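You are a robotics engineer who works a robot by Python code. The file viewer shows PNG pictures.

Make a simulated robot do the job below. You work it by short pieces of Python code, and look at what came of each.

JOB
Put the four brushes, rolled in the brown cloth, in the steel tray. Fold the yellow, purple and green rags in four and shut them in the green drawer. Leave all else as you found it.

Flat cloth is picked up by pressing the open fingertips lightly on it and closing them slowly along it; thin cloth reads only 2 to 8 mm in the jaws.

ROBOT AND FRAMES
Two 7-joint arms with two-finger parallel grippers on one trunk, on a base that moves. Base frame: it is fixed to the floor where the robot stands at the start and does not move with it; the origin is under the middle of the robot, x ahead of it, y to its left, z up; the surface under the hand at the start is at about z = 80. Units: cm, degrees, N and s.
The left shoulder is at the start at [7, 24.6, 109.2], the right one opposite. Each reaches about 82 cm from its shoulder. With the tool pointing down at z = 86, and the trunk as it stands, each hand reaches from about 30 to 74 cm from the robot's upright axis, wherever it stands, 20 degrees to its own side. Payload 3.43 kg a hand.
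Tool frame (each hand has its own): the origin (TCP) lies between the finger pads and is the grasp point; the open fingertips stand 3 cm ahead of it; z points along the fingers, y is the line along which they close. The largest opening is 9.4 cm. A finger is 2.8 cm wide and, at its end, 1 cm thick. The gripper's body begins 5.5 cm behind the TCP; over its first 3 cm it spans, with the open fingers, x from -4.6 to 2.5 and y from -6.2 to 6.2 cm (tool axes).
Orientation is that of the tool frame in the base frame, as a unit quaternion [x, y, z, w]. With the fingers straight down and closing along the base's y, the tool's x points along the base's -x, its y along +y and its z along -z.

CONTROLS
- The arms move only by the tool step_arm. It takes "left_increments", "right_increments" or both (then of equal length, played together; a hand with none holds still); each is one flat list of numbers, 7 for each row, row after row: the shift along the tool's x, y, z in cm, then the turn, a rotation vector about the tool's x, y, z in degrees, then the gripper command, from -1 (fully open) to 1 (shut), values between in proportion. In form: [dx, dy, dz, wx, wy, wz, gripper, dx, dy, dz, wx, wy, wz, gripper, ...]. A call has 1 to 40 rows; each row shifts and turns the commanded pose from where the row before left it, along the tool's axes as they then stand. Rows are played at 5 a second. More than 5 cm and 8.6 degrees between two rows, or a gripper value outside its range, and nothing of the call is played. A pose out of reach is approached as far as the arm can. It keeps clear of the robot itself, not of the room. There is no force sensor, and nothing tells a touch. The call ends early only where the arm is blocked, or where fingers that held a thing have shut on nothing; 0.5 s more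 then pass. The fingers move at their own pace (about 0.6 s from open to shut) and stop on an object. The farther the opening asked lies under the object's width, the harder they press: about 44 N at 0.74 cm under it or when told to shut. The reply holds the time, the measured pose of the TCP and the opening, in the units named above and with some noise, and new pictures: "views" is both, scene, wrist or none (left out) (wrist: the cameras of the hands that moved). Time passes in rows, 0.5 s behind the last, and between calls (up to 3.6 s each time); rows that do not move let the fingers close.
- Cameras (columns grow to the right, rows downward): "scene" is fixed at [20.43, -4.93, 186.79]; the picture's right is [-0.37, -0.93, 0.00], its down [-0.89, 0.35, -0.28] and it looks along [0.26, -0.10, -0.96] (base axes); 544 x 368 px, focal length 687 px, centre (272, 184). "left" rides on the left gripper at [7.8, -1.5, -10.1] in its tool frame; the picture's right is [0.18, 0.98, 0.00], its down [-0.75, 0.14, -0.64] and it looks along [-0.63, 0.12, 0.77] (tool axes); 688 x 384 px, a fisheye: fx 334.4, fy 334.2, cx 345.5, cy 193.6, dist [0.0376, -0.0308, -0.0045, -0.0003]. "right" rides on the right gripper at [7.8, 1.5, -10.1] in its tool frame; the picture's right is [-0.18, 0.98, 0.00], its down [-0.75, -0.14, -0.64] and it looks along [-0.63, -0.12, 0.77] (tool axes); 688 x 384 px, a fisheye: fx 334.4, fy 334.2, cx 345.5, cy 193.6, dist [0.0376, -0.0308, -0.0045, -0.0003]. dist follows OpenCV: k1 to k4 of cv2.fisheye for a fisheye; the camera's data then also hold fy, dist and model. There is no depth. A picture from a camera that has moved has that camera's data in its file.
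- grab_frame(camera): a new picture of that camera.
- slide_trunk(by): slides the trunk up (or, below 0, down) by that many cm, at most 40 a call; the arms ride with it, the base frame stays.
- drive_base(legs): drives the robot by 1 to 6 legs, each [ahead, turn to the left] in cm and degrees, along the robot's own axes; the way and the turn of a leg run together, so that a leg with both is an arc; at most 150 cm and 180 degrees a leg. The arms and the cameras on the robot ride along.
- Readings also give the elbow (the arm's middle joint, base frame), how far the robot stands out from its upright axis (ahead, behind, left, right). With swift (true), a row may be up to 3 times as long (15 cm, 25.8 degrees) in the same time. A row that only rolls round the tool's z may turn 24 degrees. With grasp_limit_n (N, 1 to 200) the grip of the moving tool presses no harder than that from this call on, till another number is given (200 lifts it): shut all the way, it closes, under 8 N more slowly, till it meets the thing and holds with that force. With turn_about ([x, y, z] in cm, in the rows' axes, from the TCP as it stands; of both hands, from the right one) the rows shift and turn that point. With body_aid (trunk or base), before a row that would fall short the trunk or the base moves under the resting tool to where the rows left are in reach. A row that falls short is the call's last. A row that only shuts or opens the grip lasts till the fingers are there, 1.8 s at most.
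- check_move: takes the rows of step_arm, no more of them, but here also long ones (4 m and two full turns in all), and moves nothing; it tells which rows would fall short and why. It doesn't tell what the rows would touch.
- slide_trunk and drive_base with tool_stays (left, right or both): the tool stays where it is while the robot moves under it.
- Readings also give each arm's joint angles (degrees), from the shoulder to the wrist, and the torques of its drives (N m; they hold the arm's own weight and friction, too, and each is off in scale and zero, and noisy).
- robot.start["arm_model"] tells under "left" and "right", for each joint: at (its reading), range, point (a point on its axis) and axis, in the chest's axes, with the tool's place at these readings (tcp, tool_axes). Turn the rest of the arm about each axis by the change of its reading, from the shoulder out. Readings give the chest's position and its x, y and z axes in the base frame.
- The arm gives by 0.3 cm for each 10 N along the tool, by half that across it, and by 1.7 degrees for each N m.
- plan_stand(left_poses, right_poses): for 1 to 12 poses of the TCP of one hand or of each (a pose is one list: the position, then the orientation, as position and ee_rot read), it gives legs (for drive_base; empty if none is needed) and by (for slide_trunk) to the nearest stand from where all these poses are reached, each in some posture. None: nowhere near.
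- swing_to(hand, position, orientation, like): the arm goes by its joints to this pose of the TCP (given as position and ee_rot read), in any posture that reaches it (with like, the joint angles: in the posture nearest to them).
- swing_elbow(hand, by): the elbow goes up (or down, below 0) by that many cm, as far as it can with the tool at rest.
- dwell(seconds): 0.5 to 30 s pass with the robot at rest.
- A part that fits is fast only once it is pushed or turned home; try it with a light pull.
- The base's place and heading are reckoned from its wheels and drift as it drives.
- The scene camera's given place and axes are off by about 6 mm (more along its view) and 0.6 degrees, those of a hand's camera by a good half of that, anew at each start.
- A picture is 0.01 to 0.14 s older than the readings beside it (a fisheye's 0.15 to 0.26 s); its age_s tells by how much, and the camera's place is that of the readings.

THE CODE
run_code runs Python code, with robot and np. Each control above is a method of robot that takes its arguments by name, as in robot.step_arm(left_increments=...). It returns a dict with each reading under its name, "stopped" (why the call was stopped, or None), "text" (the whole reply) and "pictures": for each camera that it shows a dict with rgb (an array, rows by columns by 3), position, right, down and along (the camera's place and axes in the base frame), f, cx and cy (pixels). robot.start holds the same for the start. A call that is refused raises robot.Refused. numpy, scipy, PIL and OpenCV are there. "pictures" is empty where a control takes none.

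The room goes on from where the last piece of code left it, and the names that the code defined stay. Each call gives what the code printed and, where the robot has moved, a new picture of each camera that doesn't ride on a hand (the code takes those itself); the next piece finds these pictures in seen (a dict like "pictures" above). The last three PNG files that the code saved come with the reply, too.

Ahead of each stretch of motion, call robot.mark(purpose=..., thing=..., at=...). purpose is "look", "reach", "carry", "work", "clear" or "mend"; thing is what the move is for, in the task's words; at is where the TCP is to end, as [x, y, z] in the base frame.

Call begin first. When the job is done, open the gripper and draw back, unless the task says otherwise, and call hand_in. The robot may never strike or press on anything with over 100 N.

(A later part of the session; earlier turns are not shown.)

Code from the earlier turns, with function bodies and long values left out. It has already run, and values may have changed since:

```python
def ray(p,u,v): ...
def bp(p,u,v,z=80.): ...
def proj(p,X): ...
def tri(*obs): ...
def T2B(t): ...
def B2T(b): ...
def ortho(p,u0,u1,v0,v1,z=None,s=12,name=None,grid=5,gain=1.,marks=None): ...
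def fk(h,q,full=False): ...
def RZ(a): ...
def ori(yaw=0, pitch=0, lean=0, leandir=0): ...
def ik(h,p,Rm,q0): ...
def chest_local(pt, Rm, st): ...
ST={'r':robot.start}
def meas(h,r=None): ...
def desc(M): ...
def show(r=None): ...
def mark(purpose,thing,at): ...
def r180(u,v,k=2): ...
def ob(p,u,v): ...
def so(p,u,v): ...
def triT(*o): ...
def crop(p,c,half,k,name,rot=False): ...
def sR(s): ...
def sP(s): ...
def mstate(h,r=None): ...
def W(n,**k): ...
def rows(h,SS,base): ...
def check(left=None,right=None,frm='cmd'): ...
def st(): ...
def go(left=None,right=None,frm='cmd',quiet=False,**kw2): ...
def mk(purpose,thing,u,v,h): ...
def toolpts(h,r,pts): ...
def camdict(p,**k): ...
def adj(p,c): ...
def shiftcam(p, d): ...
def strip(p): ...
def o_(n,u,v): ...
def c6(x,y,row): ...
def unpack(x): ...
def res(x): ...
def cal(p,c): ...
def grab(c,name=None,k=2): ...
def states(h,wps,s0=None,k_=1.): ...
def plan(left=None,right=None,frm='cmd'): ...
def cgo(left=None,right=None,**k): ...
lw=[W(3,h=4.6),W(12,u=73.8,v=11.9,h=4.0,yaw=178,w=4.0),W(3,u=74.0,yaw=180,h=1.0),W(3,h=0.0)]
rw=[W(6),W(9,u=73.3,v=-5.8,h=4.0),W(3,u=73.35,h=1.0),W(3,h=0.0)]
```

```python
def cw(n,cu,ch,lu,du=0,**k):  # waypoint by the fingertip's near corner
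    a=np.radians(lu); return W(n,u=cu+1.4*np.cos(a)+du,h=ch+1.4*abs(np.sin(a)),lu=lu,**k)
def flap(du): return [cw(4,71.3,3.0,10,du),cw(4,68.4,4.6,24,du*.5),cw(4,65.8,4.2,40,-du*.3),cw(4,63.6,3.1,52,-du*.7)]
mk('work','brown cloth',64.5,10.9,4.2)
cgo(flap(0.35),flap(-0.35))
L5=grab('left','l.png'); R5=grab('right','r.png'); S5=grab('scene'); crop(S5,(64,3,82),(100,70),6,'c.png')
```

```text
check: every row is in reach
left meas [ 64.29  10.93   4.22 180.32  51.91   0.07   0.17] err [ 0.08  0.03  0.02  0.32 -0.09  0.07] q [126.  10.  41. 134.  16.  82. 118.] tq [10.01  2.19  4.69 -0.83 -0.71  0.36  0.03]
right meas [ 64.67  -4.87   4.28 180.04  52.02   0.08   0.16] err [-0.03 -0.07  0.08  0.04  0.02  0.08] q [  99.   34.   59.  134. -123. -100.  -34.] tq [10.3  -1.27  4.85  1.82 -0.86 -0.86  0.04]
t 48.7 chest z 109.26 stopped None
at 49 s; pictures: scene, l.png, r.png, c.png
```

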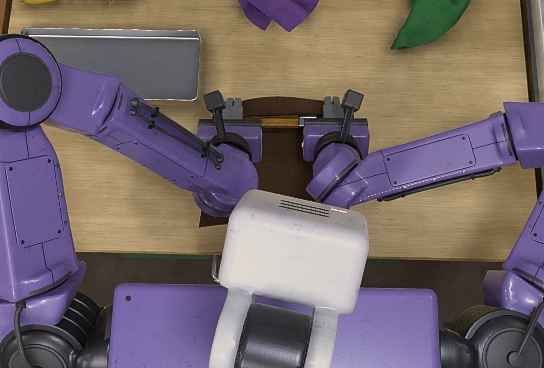

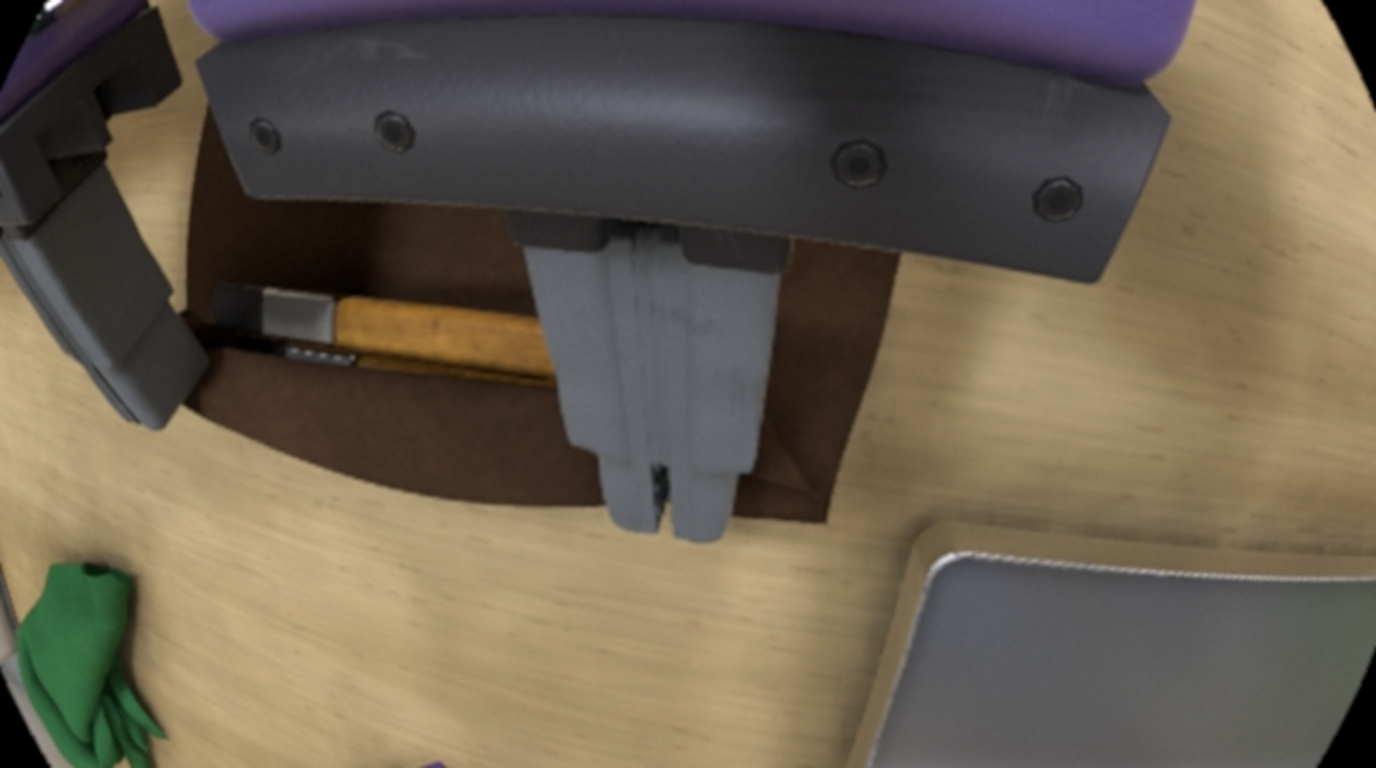

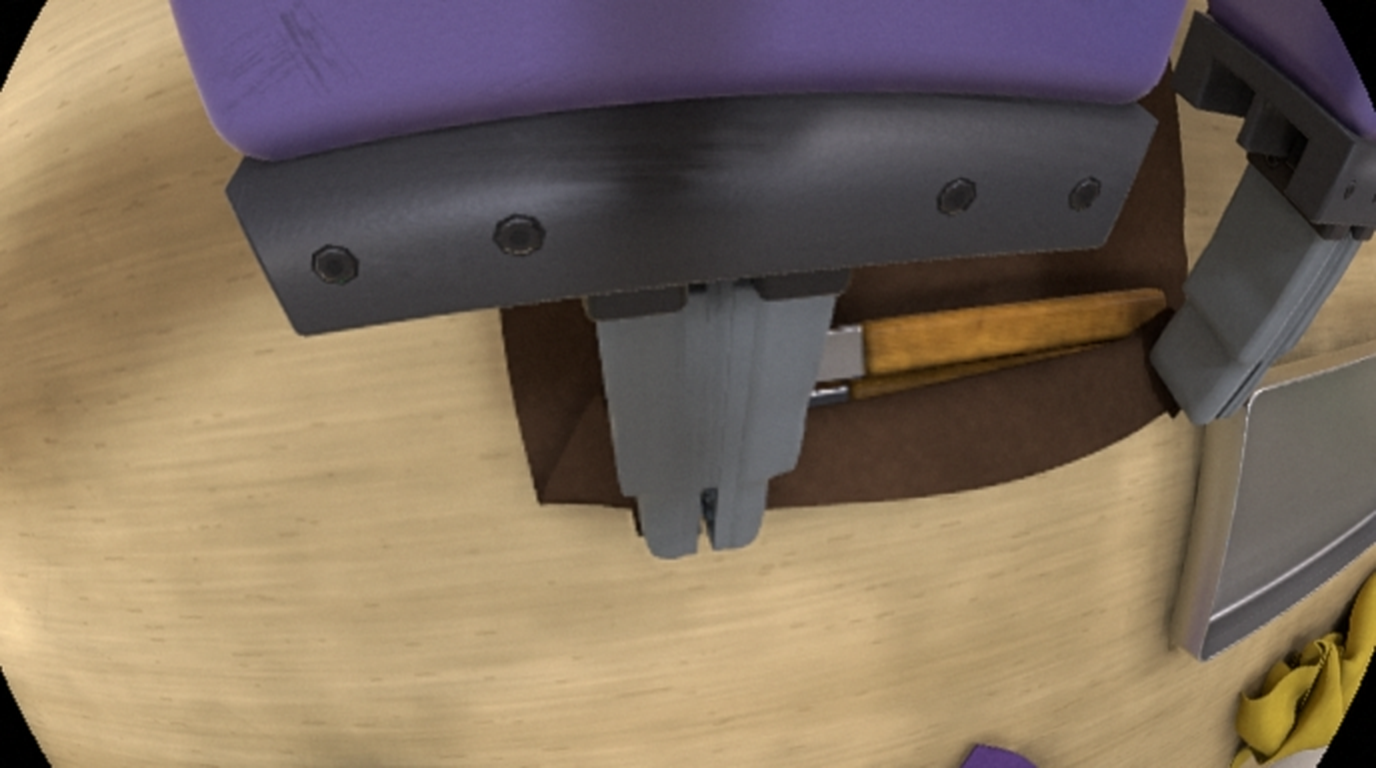

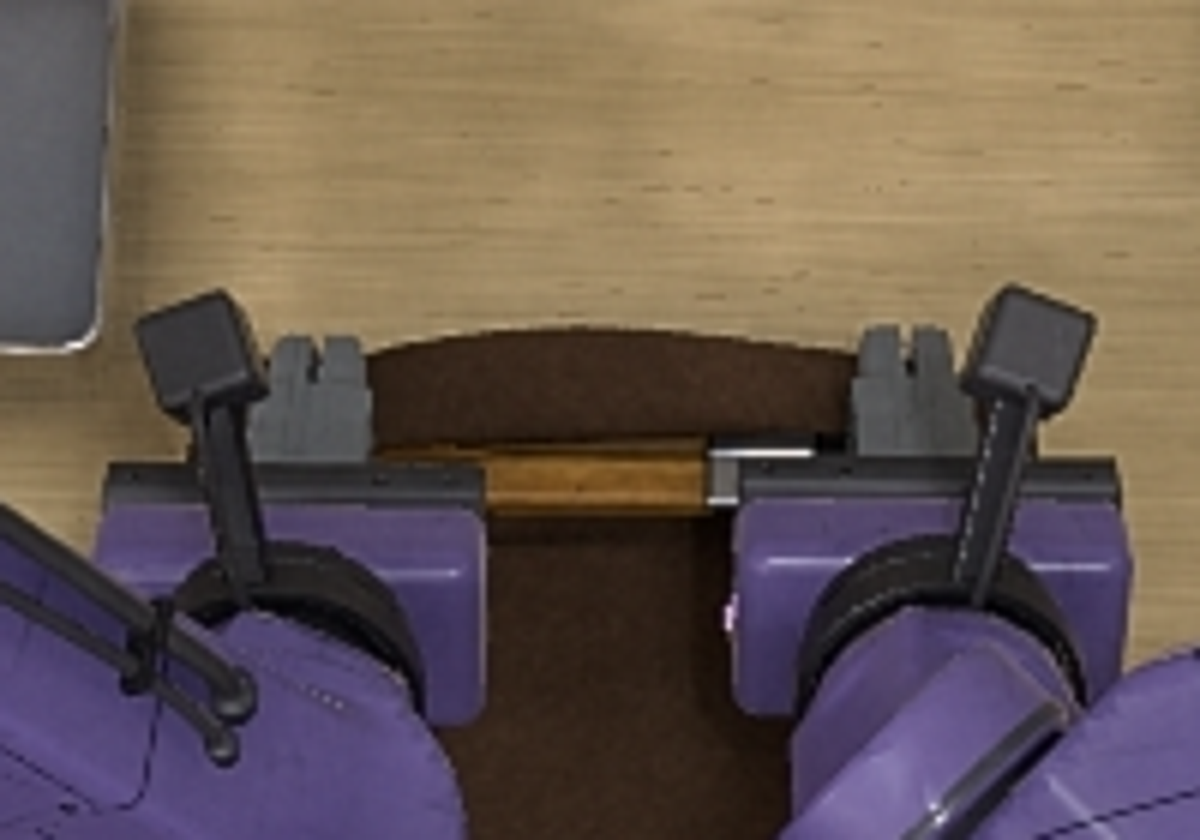

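```python
print(B2T(bp(*ob(L5,450,305),82.3)),B2T(bp(*ob(L5,450,365),82.3)))
mk('work','brown cloth',59.5,10.9,2.9)
f=lambda du:[cw(4,61.0,2.8,55,du),cw(4,58.8,1.7,55,du)]
cgo(f(-0.2),f(0.0))
L5=grab('left','l.png'); R5=grab('right','r.png'); S5=grab('scene'); crop(S5,(64,3,82),(100,70),6,'c.png')
```

```text
[61.31  4.4  82.3 ] [62.88  4.49 82.3 ]
check: every row is in reach
left meas [ 59.51  10.93   2.81 180.29  54.78   0.11   0.17] err [ 0.1   0.03 -0.04  0.29 -0.22  0.11] q [124.   2.  40. 139.  10.  94. 125.] tq [ 8.97  2.82  4.06  0.06 -0.49  0.42 -0.02]
right meas [ 59.57  -4.82   2.87 180.01  55.01   0.03   0.16] err [-0.03 -0.02  0.02  0.01  0.01  0.03] q [  94.   32.   56.  141. -124. -116.  -20.] tq [ 9.44 -1.08  4.43  2.75 -0.73 -0.96  0.  ]
t 50.9 chest z 109.21 stopped None
at 51 s; pictures: scene, l.png, r.png, c.png
```

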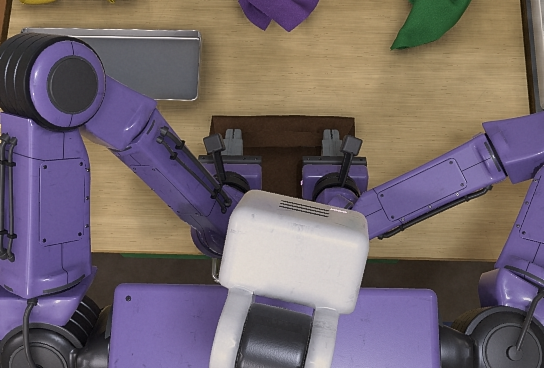

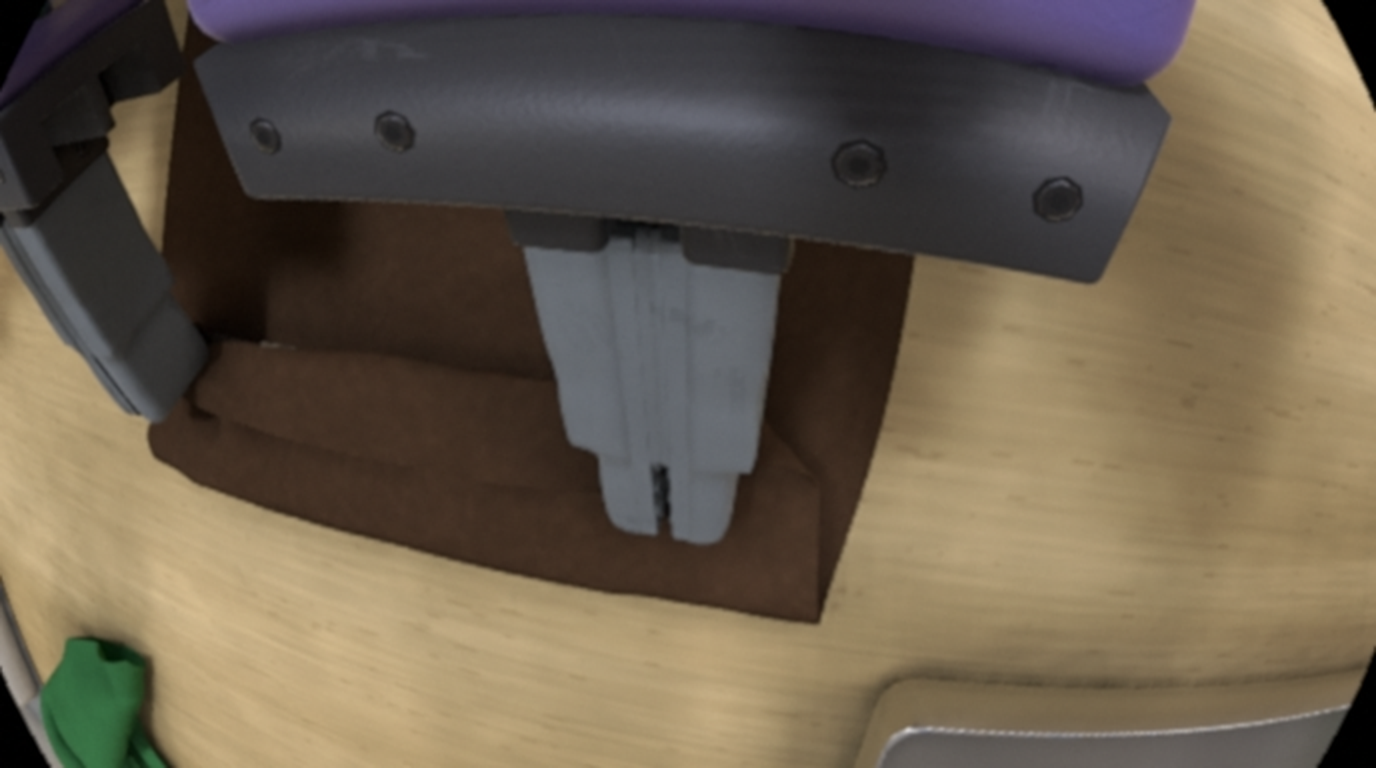

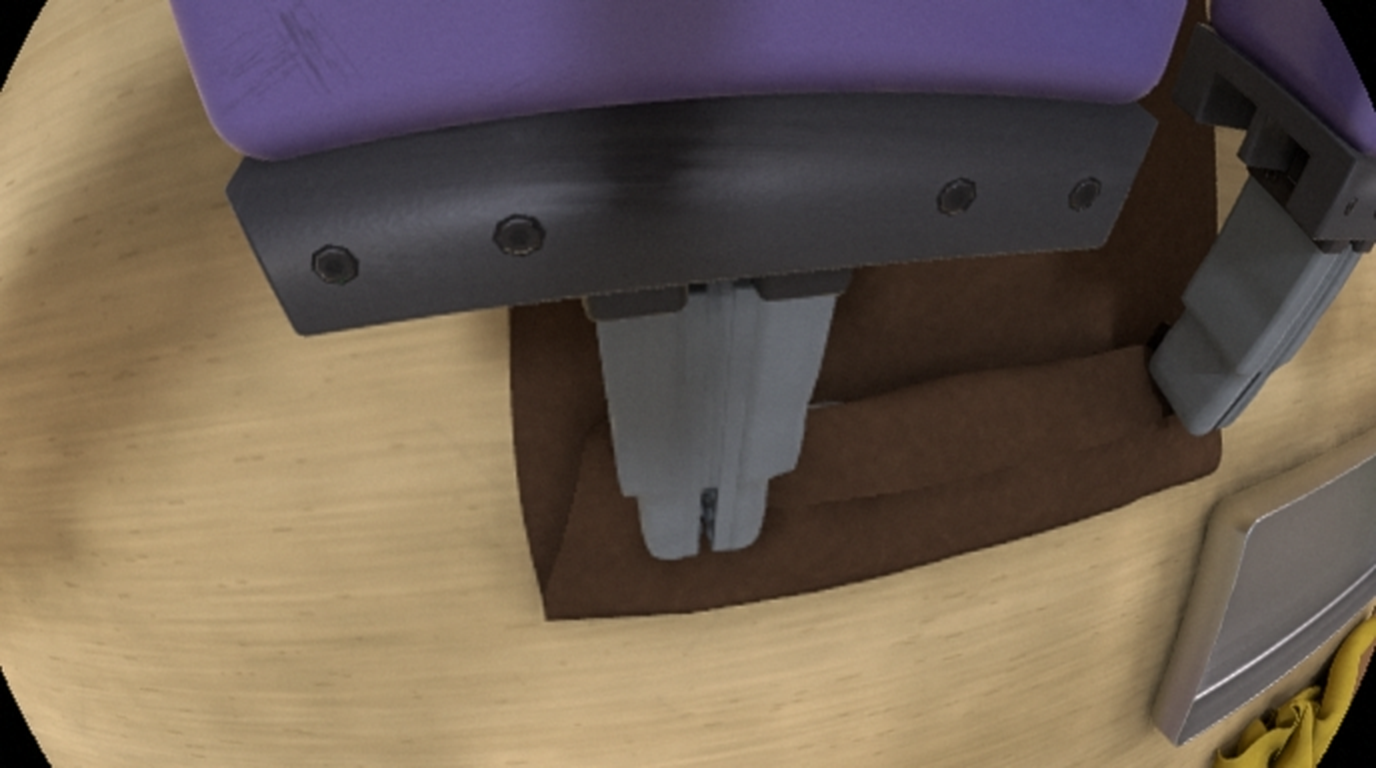

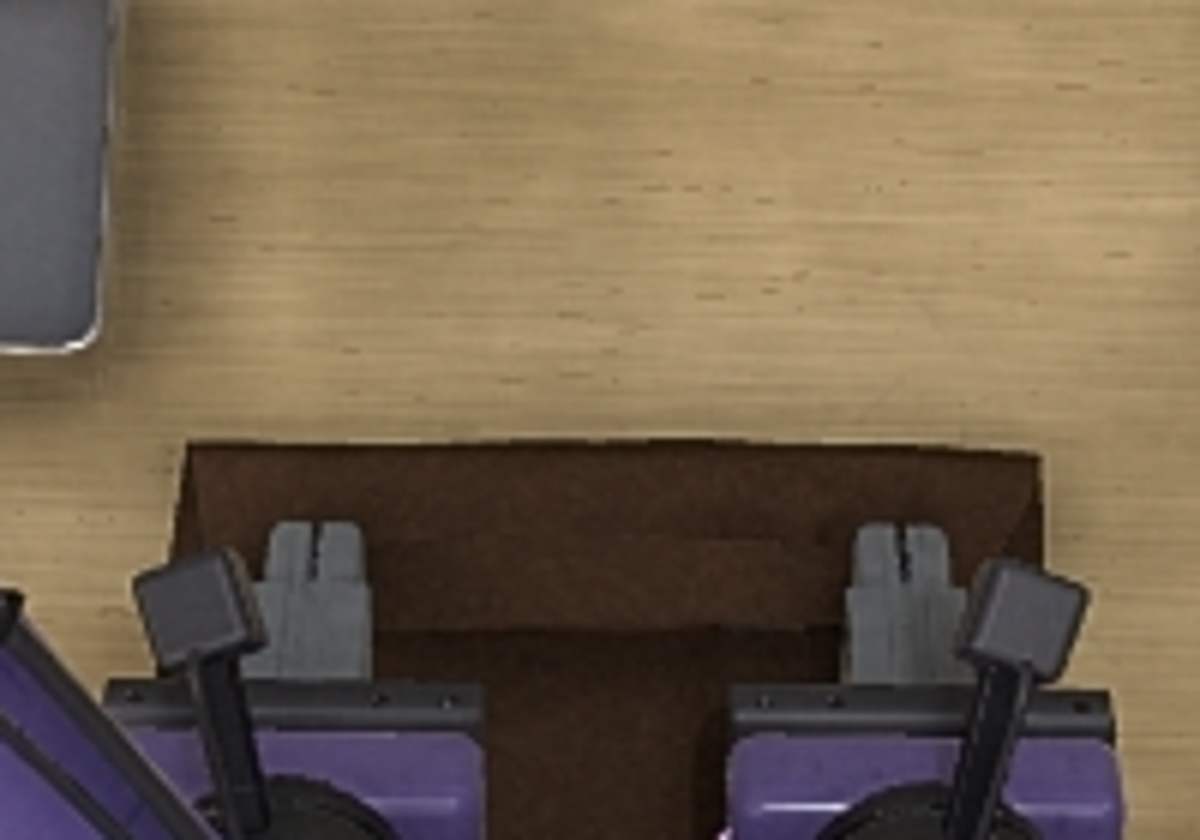

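```python
mk('clear','brown cloth',58,12,6)
go([W(3,w=3.0,dv=0.8)],[W(3,w=3.0,dv=-0.8)],quiet=True)
mk('reach','brown cloth',44.6,13.3,3.5)
cgo([W(3,du=-0.8,h=5.5,lu=47),W(9,u=44.8,v=13.3,h=3.5,lu=0)],[W(3,du=-0.8,h=5.5,lu=47),W(9,u=44.3,v=-5.2,h=3.5,lu=0)])
L5=grab('left','l.png'); R5=grab('right','r.png'); S5=grab('scene'); crop(S5,(58,3,82),(100,70),6,'c.png')
```

```text
check: left hand would fall short: row 8 (row 8: joint 4 at its end (1 is at the shoulder); short by 1.1 cm and 3.0 degrees; another posture of the arm reaches the last pose; with body_aid the robot looks for a place from which the rows are in reach)
right hand would fall short: row 4, 6 (row 4: joint 4 at its end (1 is at the shoulder); short by 0.8 cm and 4.0 degrees; another posture of the arm reaches the last pose; with body_aid the robot looks for a place from which the rows are in reach)
Traceback (most recent call last):
  File "code22", line 5, in <module>
    cgo([W(3,du=-0.8,h=5.5,lu=47),W(9,u=44.8,v=13.3,h=3.5,lu=0)],[W(3,du=-0.8,h=5.5,lu=47),W(9,u=44.3,v=-5.2,h=3.5,lu=0)])
    ~~~^^^^^^^^^^^^^^^^^^^^^^^^^^^^^^^^^^^^^^^^^^^^^^^^^^^^^^^^^^^^^^^^^^^^^^^^^^^^^^^^^^^^^^^^^^^^^^^^^^^^^^^^^^^^^^^^^^^
  File "code13", line 32, in cgo
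    if 'every row is in reach' not in r['text']: raise RuntimeError('not in reach')
                                                 ^^^^^^^^^^^^^^^^^^^^^^^^^^^^^^^^^^
RuntimeError: not in reach
at 52 s; pictures: scene
```

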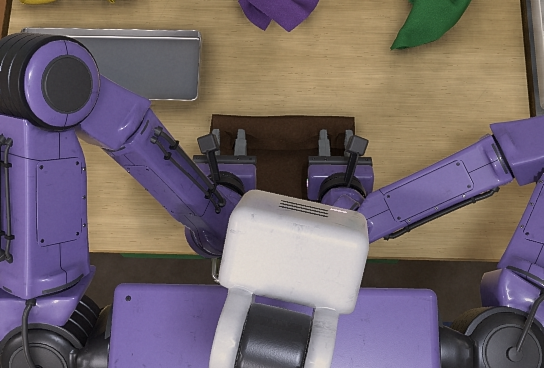

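```python
mk('reach','brown cloth',44.3,13.3,3.5)
cgo([W(3,u=59.8,h=5.0,lu=40),W(4,u=54,v=12.4,h=5.2,lu=15),W(6,u=44.3,v=13.3,h=3.5,lu=-9)],[W(3,u=59.8,h=5.0,lu=40),W(4,u=54,h=5.2,lu=15),W(6,u=43.8,v=-5.2,h=3.5,lu=-9)])
L5=grab('left','l.png'); R5=grab('right','r.png'); S5=grab('scene'); crop(S5,(58,3,82),(100,70),6,'c.png')
```

```text
check: every row is in reach
left meas [ 44.46  13.25   3.48 180.07  -9.14   0.03   2.98] err [ 0.16 -0.05 -0.02  0.07 -0.14  0.03] q [122.  35.  55. 139.  87.  72.  69.] tq [ 9.02  0.9   6.1  -0.66  0.07  0.08 -0.02]
right meas [ 43.74  -5.28   3.55 179.85  -8.89  -0.02   2.96] err [-0.06 -0.08  0.05 -0.15  0.11 -0.02] q [102.  41.  72. 139. -56. -90. -58.] tq [10.06 -1.35  4.92  0.74  0.18 -0.07  0.  ]
t 55.6 chest z 109.25 stopped None
at 56 s; pictures: scene, l.png, r.png, c.png
```

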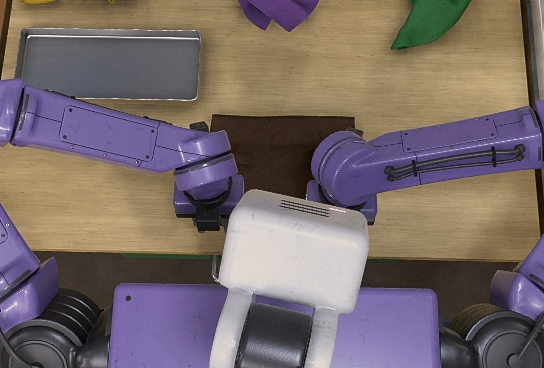

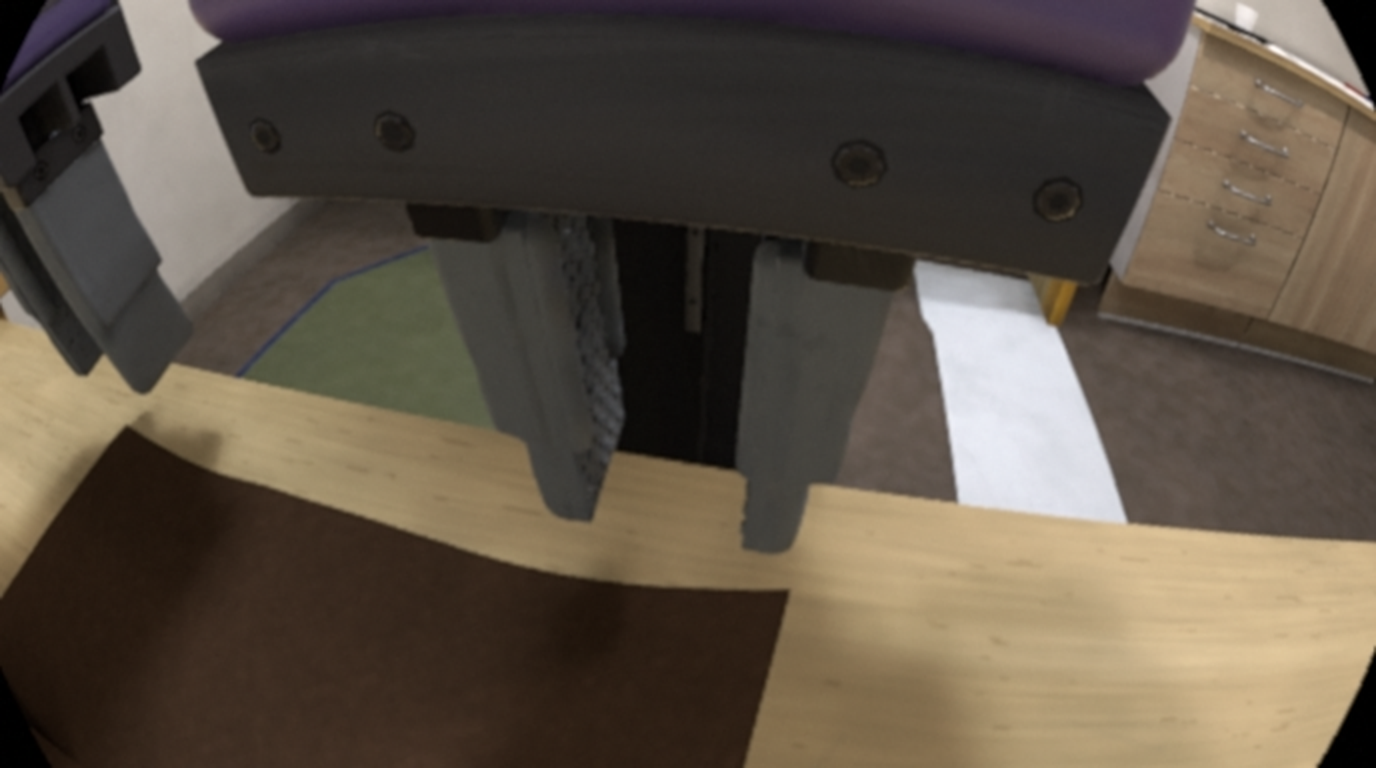

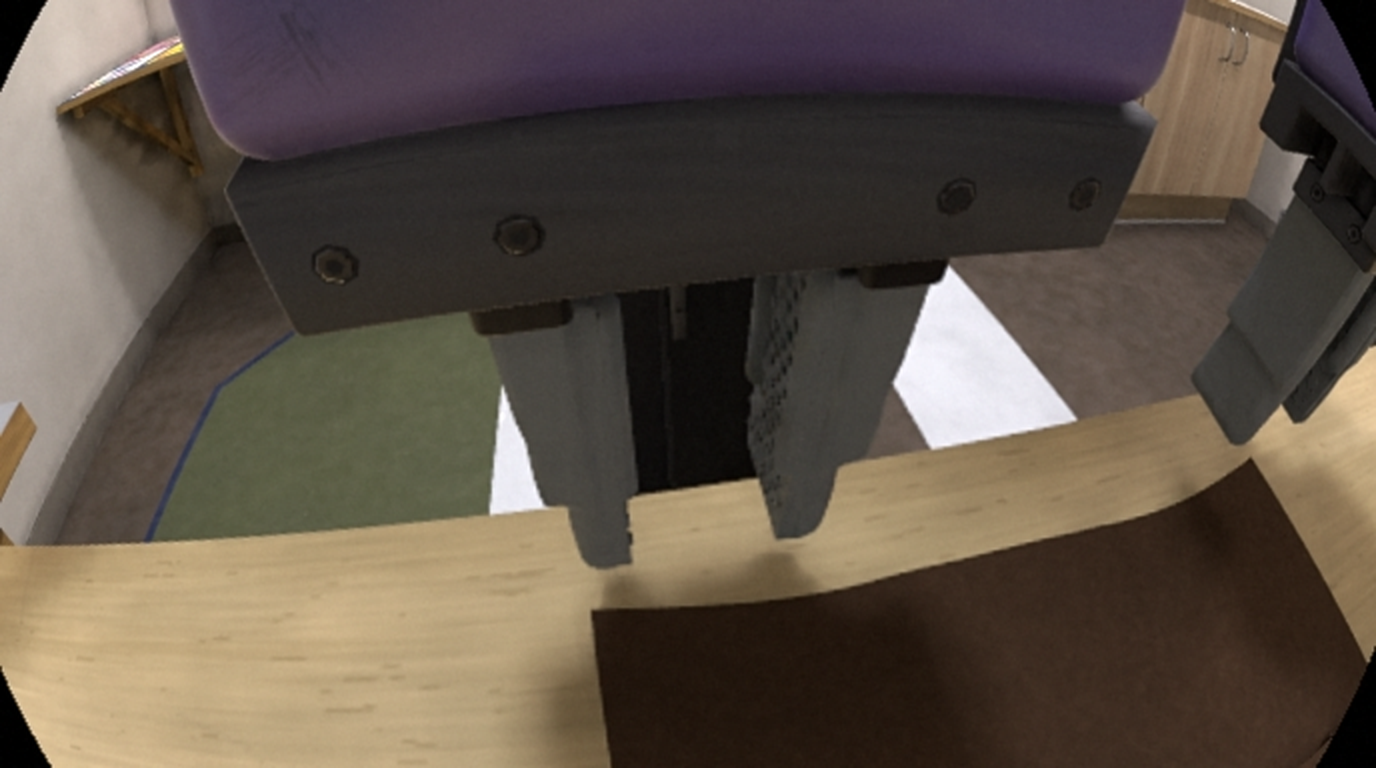

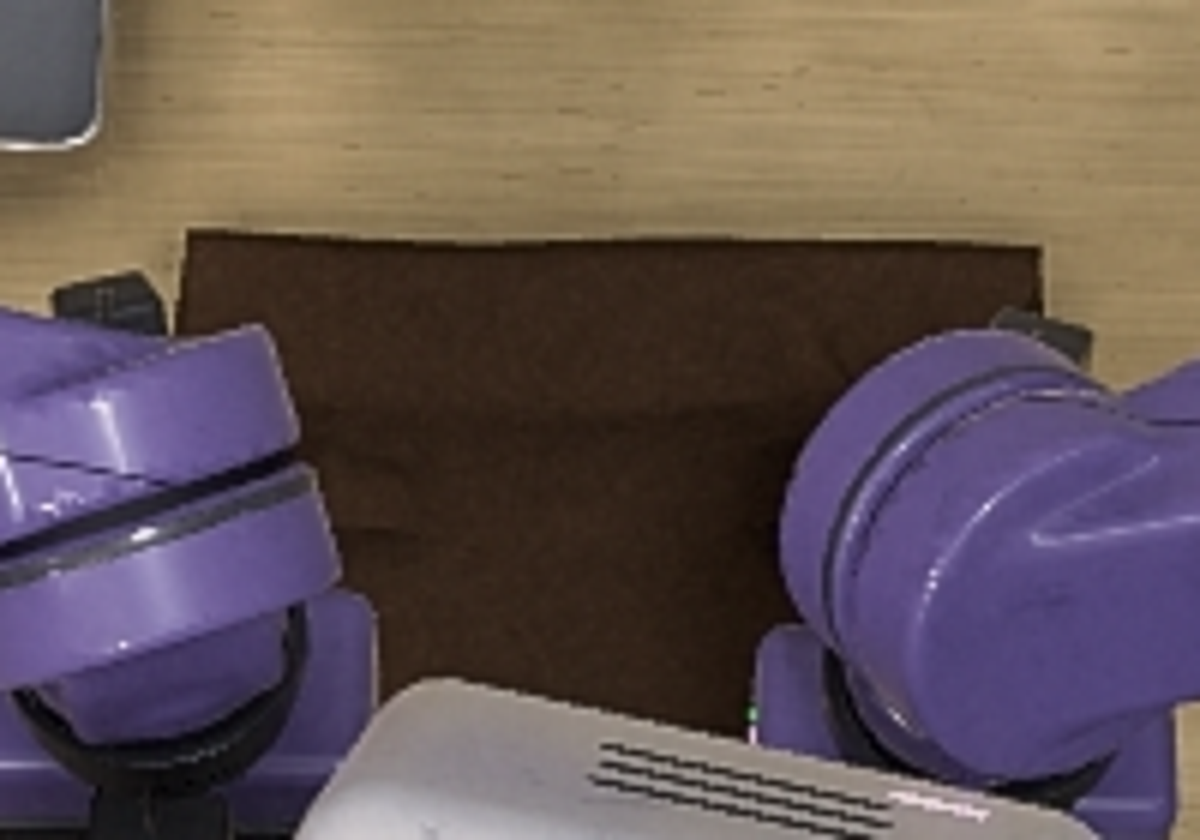

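```python
def avg(c,n=6):
    ps=[grab(c) for _ in range(n)]; return camdict(ps[0],rgb=np.mean([p['rgb'] for p in ps],0).astype(np.float32))
def enh(p,lo,hi): return camdict(p,rgb=np.clip((p['rgb'].astype(np.float32)-lo)*255/(hi-lo),0,255).astype(np.uint8))
Sa=avg('scene'); ortho(enh(Sa,10,90),48,68,-12,20,z=81,s=36,grid=2,name='c.png')
for nm,p,q in(('L',L5,[(789,590),(620,583),(128,426)]),('R',R5,[(593,611),(800,597),(1251,458)])):
    print(nm,[B2T(bp(*ob(p,*x),80.15)) for x in q])
```

```text
L [array([44.68, 16.26, 80.15]), array([45.3 , 12.06, 80.15]), array([44.4 , -7.7 , 80.15])]
R [array([44.53, -8.14, 80.15]), array([45.17, -2.77, 80.15]), array([44.95, 16.13, 80.15])]
at 56 s; pictures: c.png
```

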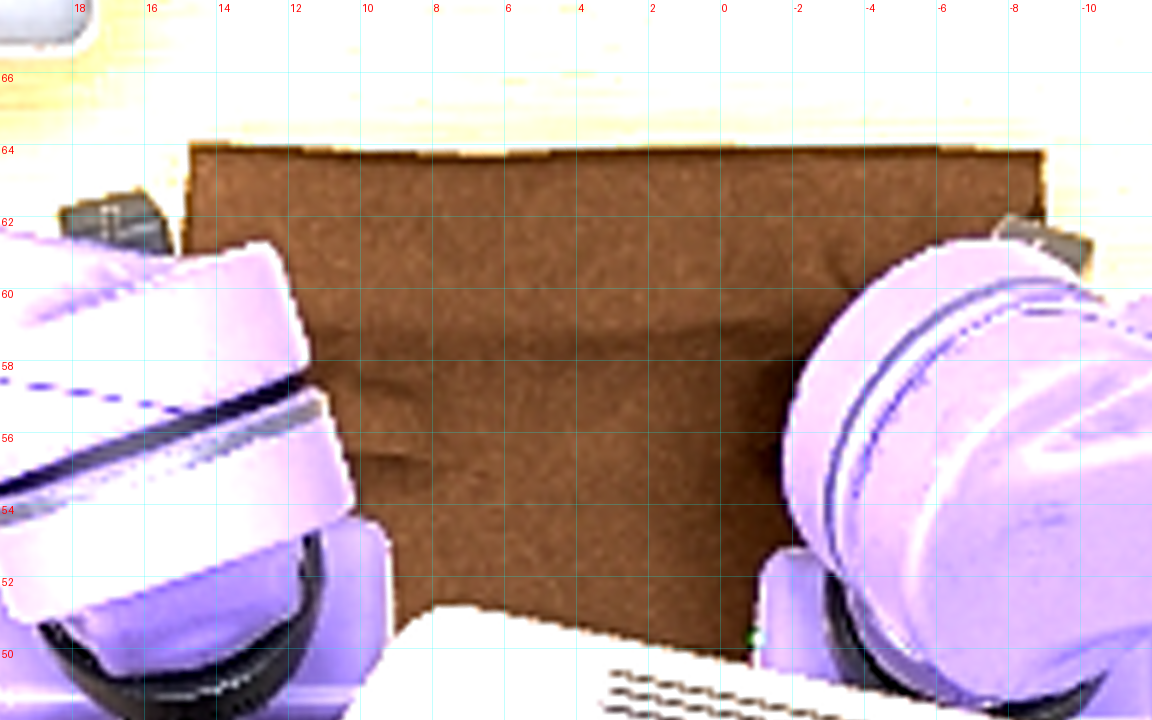

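```python
mk('reach','brown cloth',45.0,13.3,0)
cgo([W(3,u=44.9,v=13.4,h=0.9),W(3,h=0.03)],[W(3,u=44.9,v=-5.25,h=0.9),W(3,h=0.0)],quiet=True)
cgo([W(6,dv=-1.2,w=0),W(2)],[W(6,dv=1.2,w=0),W(2)])
assert ST['r']['left_width']>0.1 and ST['r']['right_width']>0.1
def cf(n,cu,ch,lu,**k):  # waypoint by the fingertip's far corner
    a=np.radians(lu); return W(n,u=cu-1.4*np.cos(a),h=ch+1.4*abs(np.sin(a)),lu=lu,**k)
f=lambda:[cf(4,48.5,5.5,-11),cf(4,54,9.8,-15),cf(4,61,10.3,-20),cf(4,67,6.8,-26),cf(4,69.0,1.6,-30)]
mk('work','brown cloth',67.8,12.2,2.3)
cgo(f(),f())
L5=grab('left','l.png'); R5=grab('right','r.png'); Sa=avg('scene'); ortho(enh(Sa,10,110),50,74,-14,20,z=81,s=34,grid=2,name='c.png')
```

```text
check: every row is in reach
check: every row is in reach
left meas [ 45.04  12.24   0.3  180.1   -8.93   0.18   0.14] err [0.14 0.04 0.27 0.1  0.07 0.18] q [117.  30.  52. 135.  84.  67.  74.] tq [ 8.03 -0.49  4.64 -0.18 -0.23 -0.49 -0.04]
right meas [ 44.85  -4.15   0.25 179.73  -8.86  -0.13   0.14] err [-0.05 -0.1   0.25 -0.27  0.14 -0.13] q [ 96.  37.  70. 134. -63. -88. -59.] tq [ 8.85 -1.27  4.1   1.17 -0.02  0.05 -0.03]
t 59.5 chest z 109.61 stopped None
check: every row is in reach
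left meas [ 67.87  12.23   2.29 180.07 -30.01  -0.15   0.14] err [ 0.08  0.03 -0.01  0.07 -0.01 -0.15] q [102.  10.  52.  61. 104. 109.   2.] tq [15.6   0.53  6.21 -2.34  0.09  0.25  0.  ]
right meas [ 67.73  -4.06   2.33 179.95 -29.89  -0.09   0.14] err [-0.05 -0.01  0.03 -0.05  0.11 -0.09] q [  91.   14.   73.   60.  -18. -121.  -95.] tq [16.85 -0.79  5.45 -0.37  0.22 -0.14 -0.08]
t 64.2 chest z 109.31 stopped None
at 65 s; pictures: scene, l.png, r.png, c.png
```

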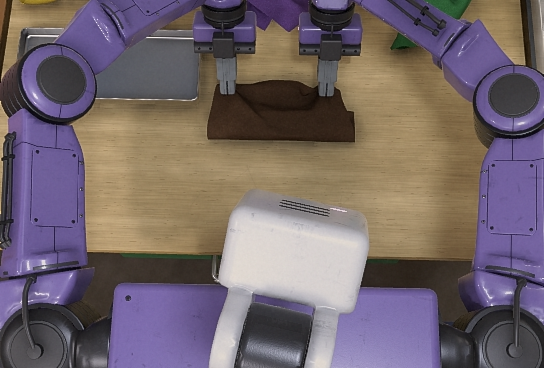

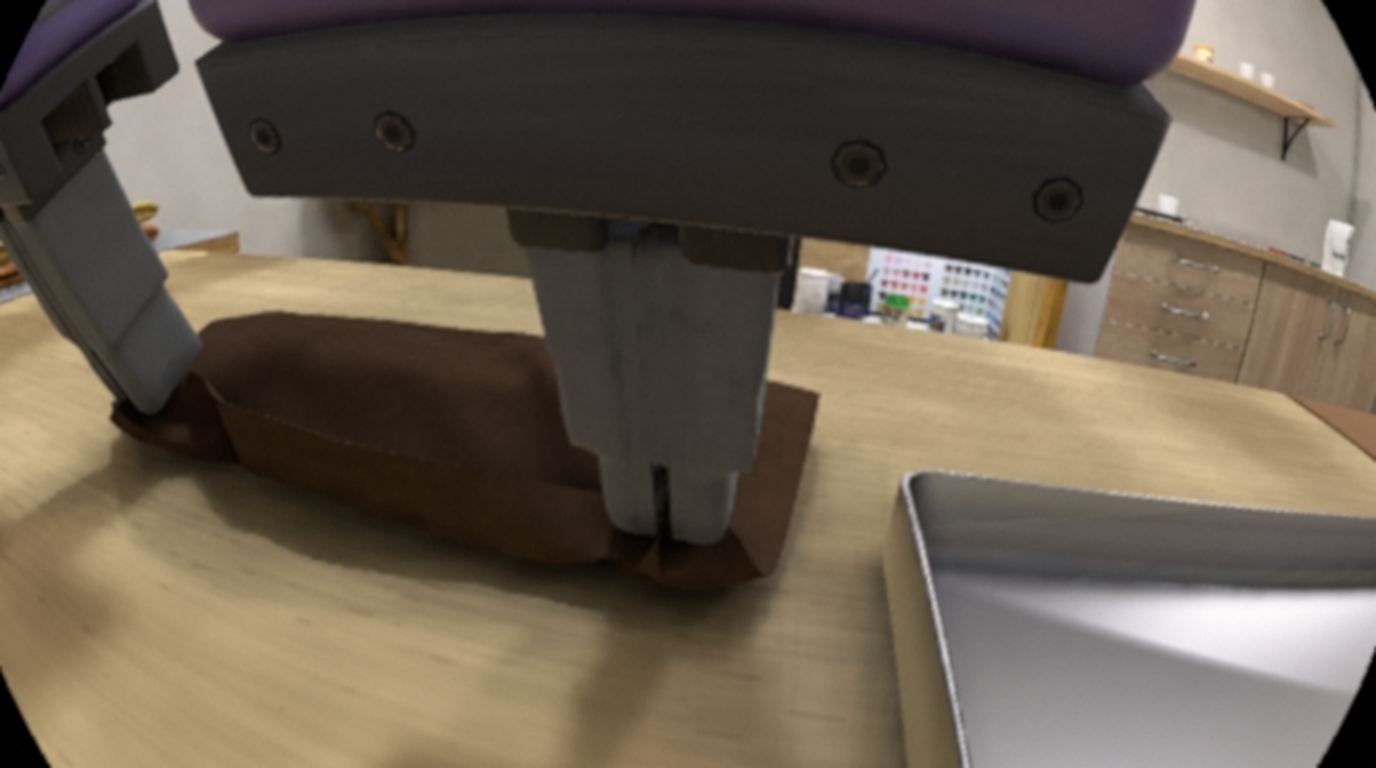

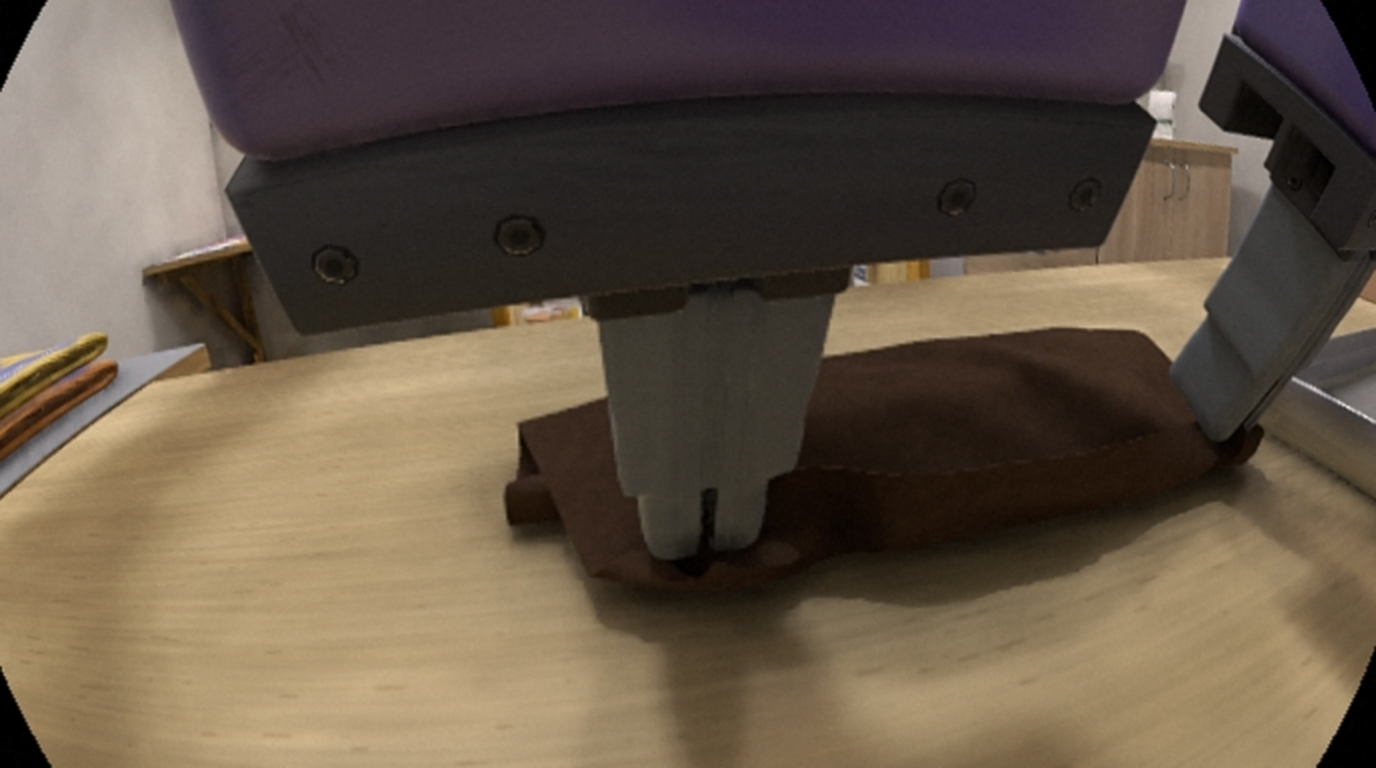

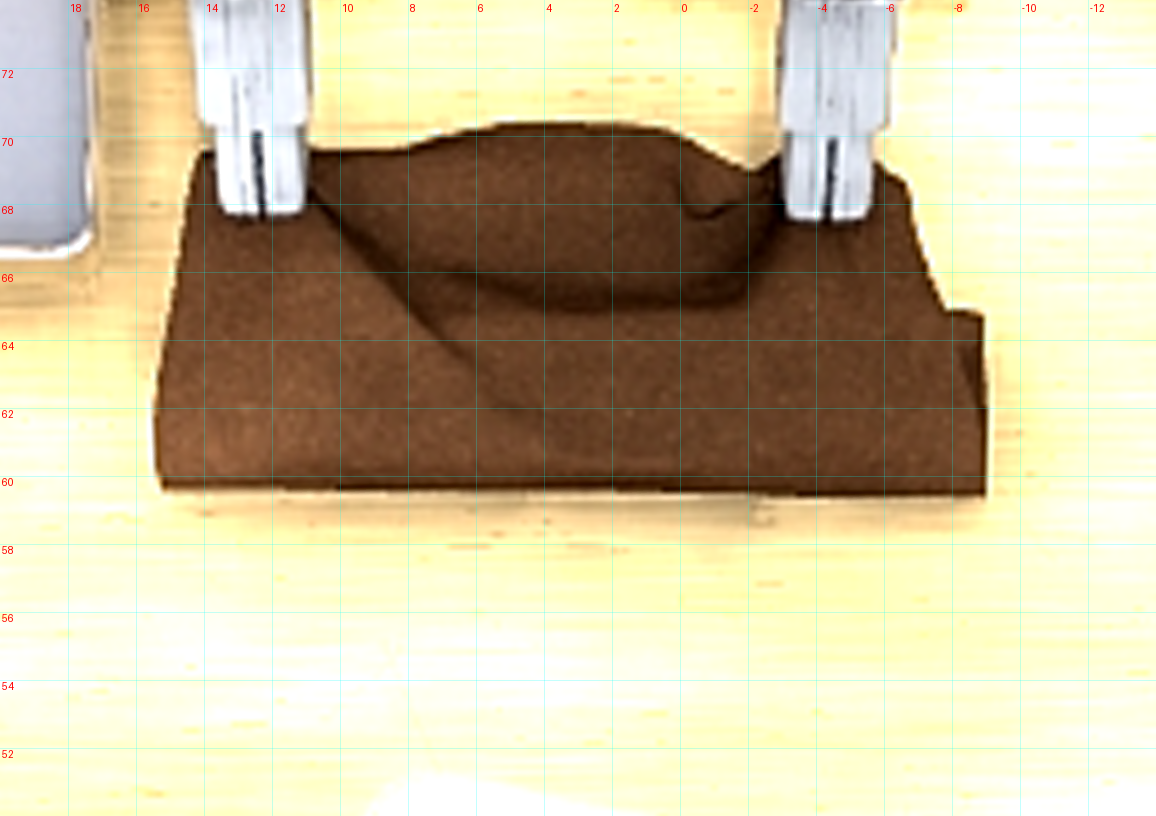

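```python
mk('clear','brown cloth',68,13,6)
go([W(3,w=3.0,dv=0.8)],[W(3,w=3.0,dv=-0.8)],quiet=True)
lw=[W(3,du=0.8,h=6.0,lu=-25),W(4,u=66,v=11,h=6.8,lu=-15,yaw=165),W(12,u=62.2,v=3.2,h=4.5,lu=0,yaw=90,w=7.6)]
rw=[W(3,du=0.8,h=6.0,lu=-25),W(5,u=73,v=-16,h=11,lu=3),W(9,u=80,v=-22,h=12,lu=42,w=4)]
mk('reach','brushes, rolled in the brown cloth',62.2,3.2,4.5)
cgo(lw,rw)
L5=grab('left','l.png'); RG=grab('right','r.png'); Sa=avg('scene'); ortho(enh(Sa,10,110),50,74,-14,20,z=81,s=34,grid=2,name='c.png')
```

```text
check: every row is in reach
left meas [62.33  3.17  4.49 89.92 -0.13 -0.19  7.45] err [ 0.13 -0.03 -0.01 -0.08 -0.13 -0.19] q [113.  14.  62.  99.  89.  78. -37.] tq [12.56  2.08  7.91 -1.57 -0.15 -0.13 -0.05]
right meas [ 79.95 -22.05  12.02 180.02  41.96   0.08   3.85] err [-0.05 -0.05  0.02  0.02 -0.04  0.08] q [  95.   62.   83.  111. -104.  -72. -101.] tq [12.34 -1.01  7.26  0.36 -0.53 -0.1   0.01]
t 70.2 chest z 109.28 stopped None
at 70 s; pictures: scene, l.png, r.png, c.png
```

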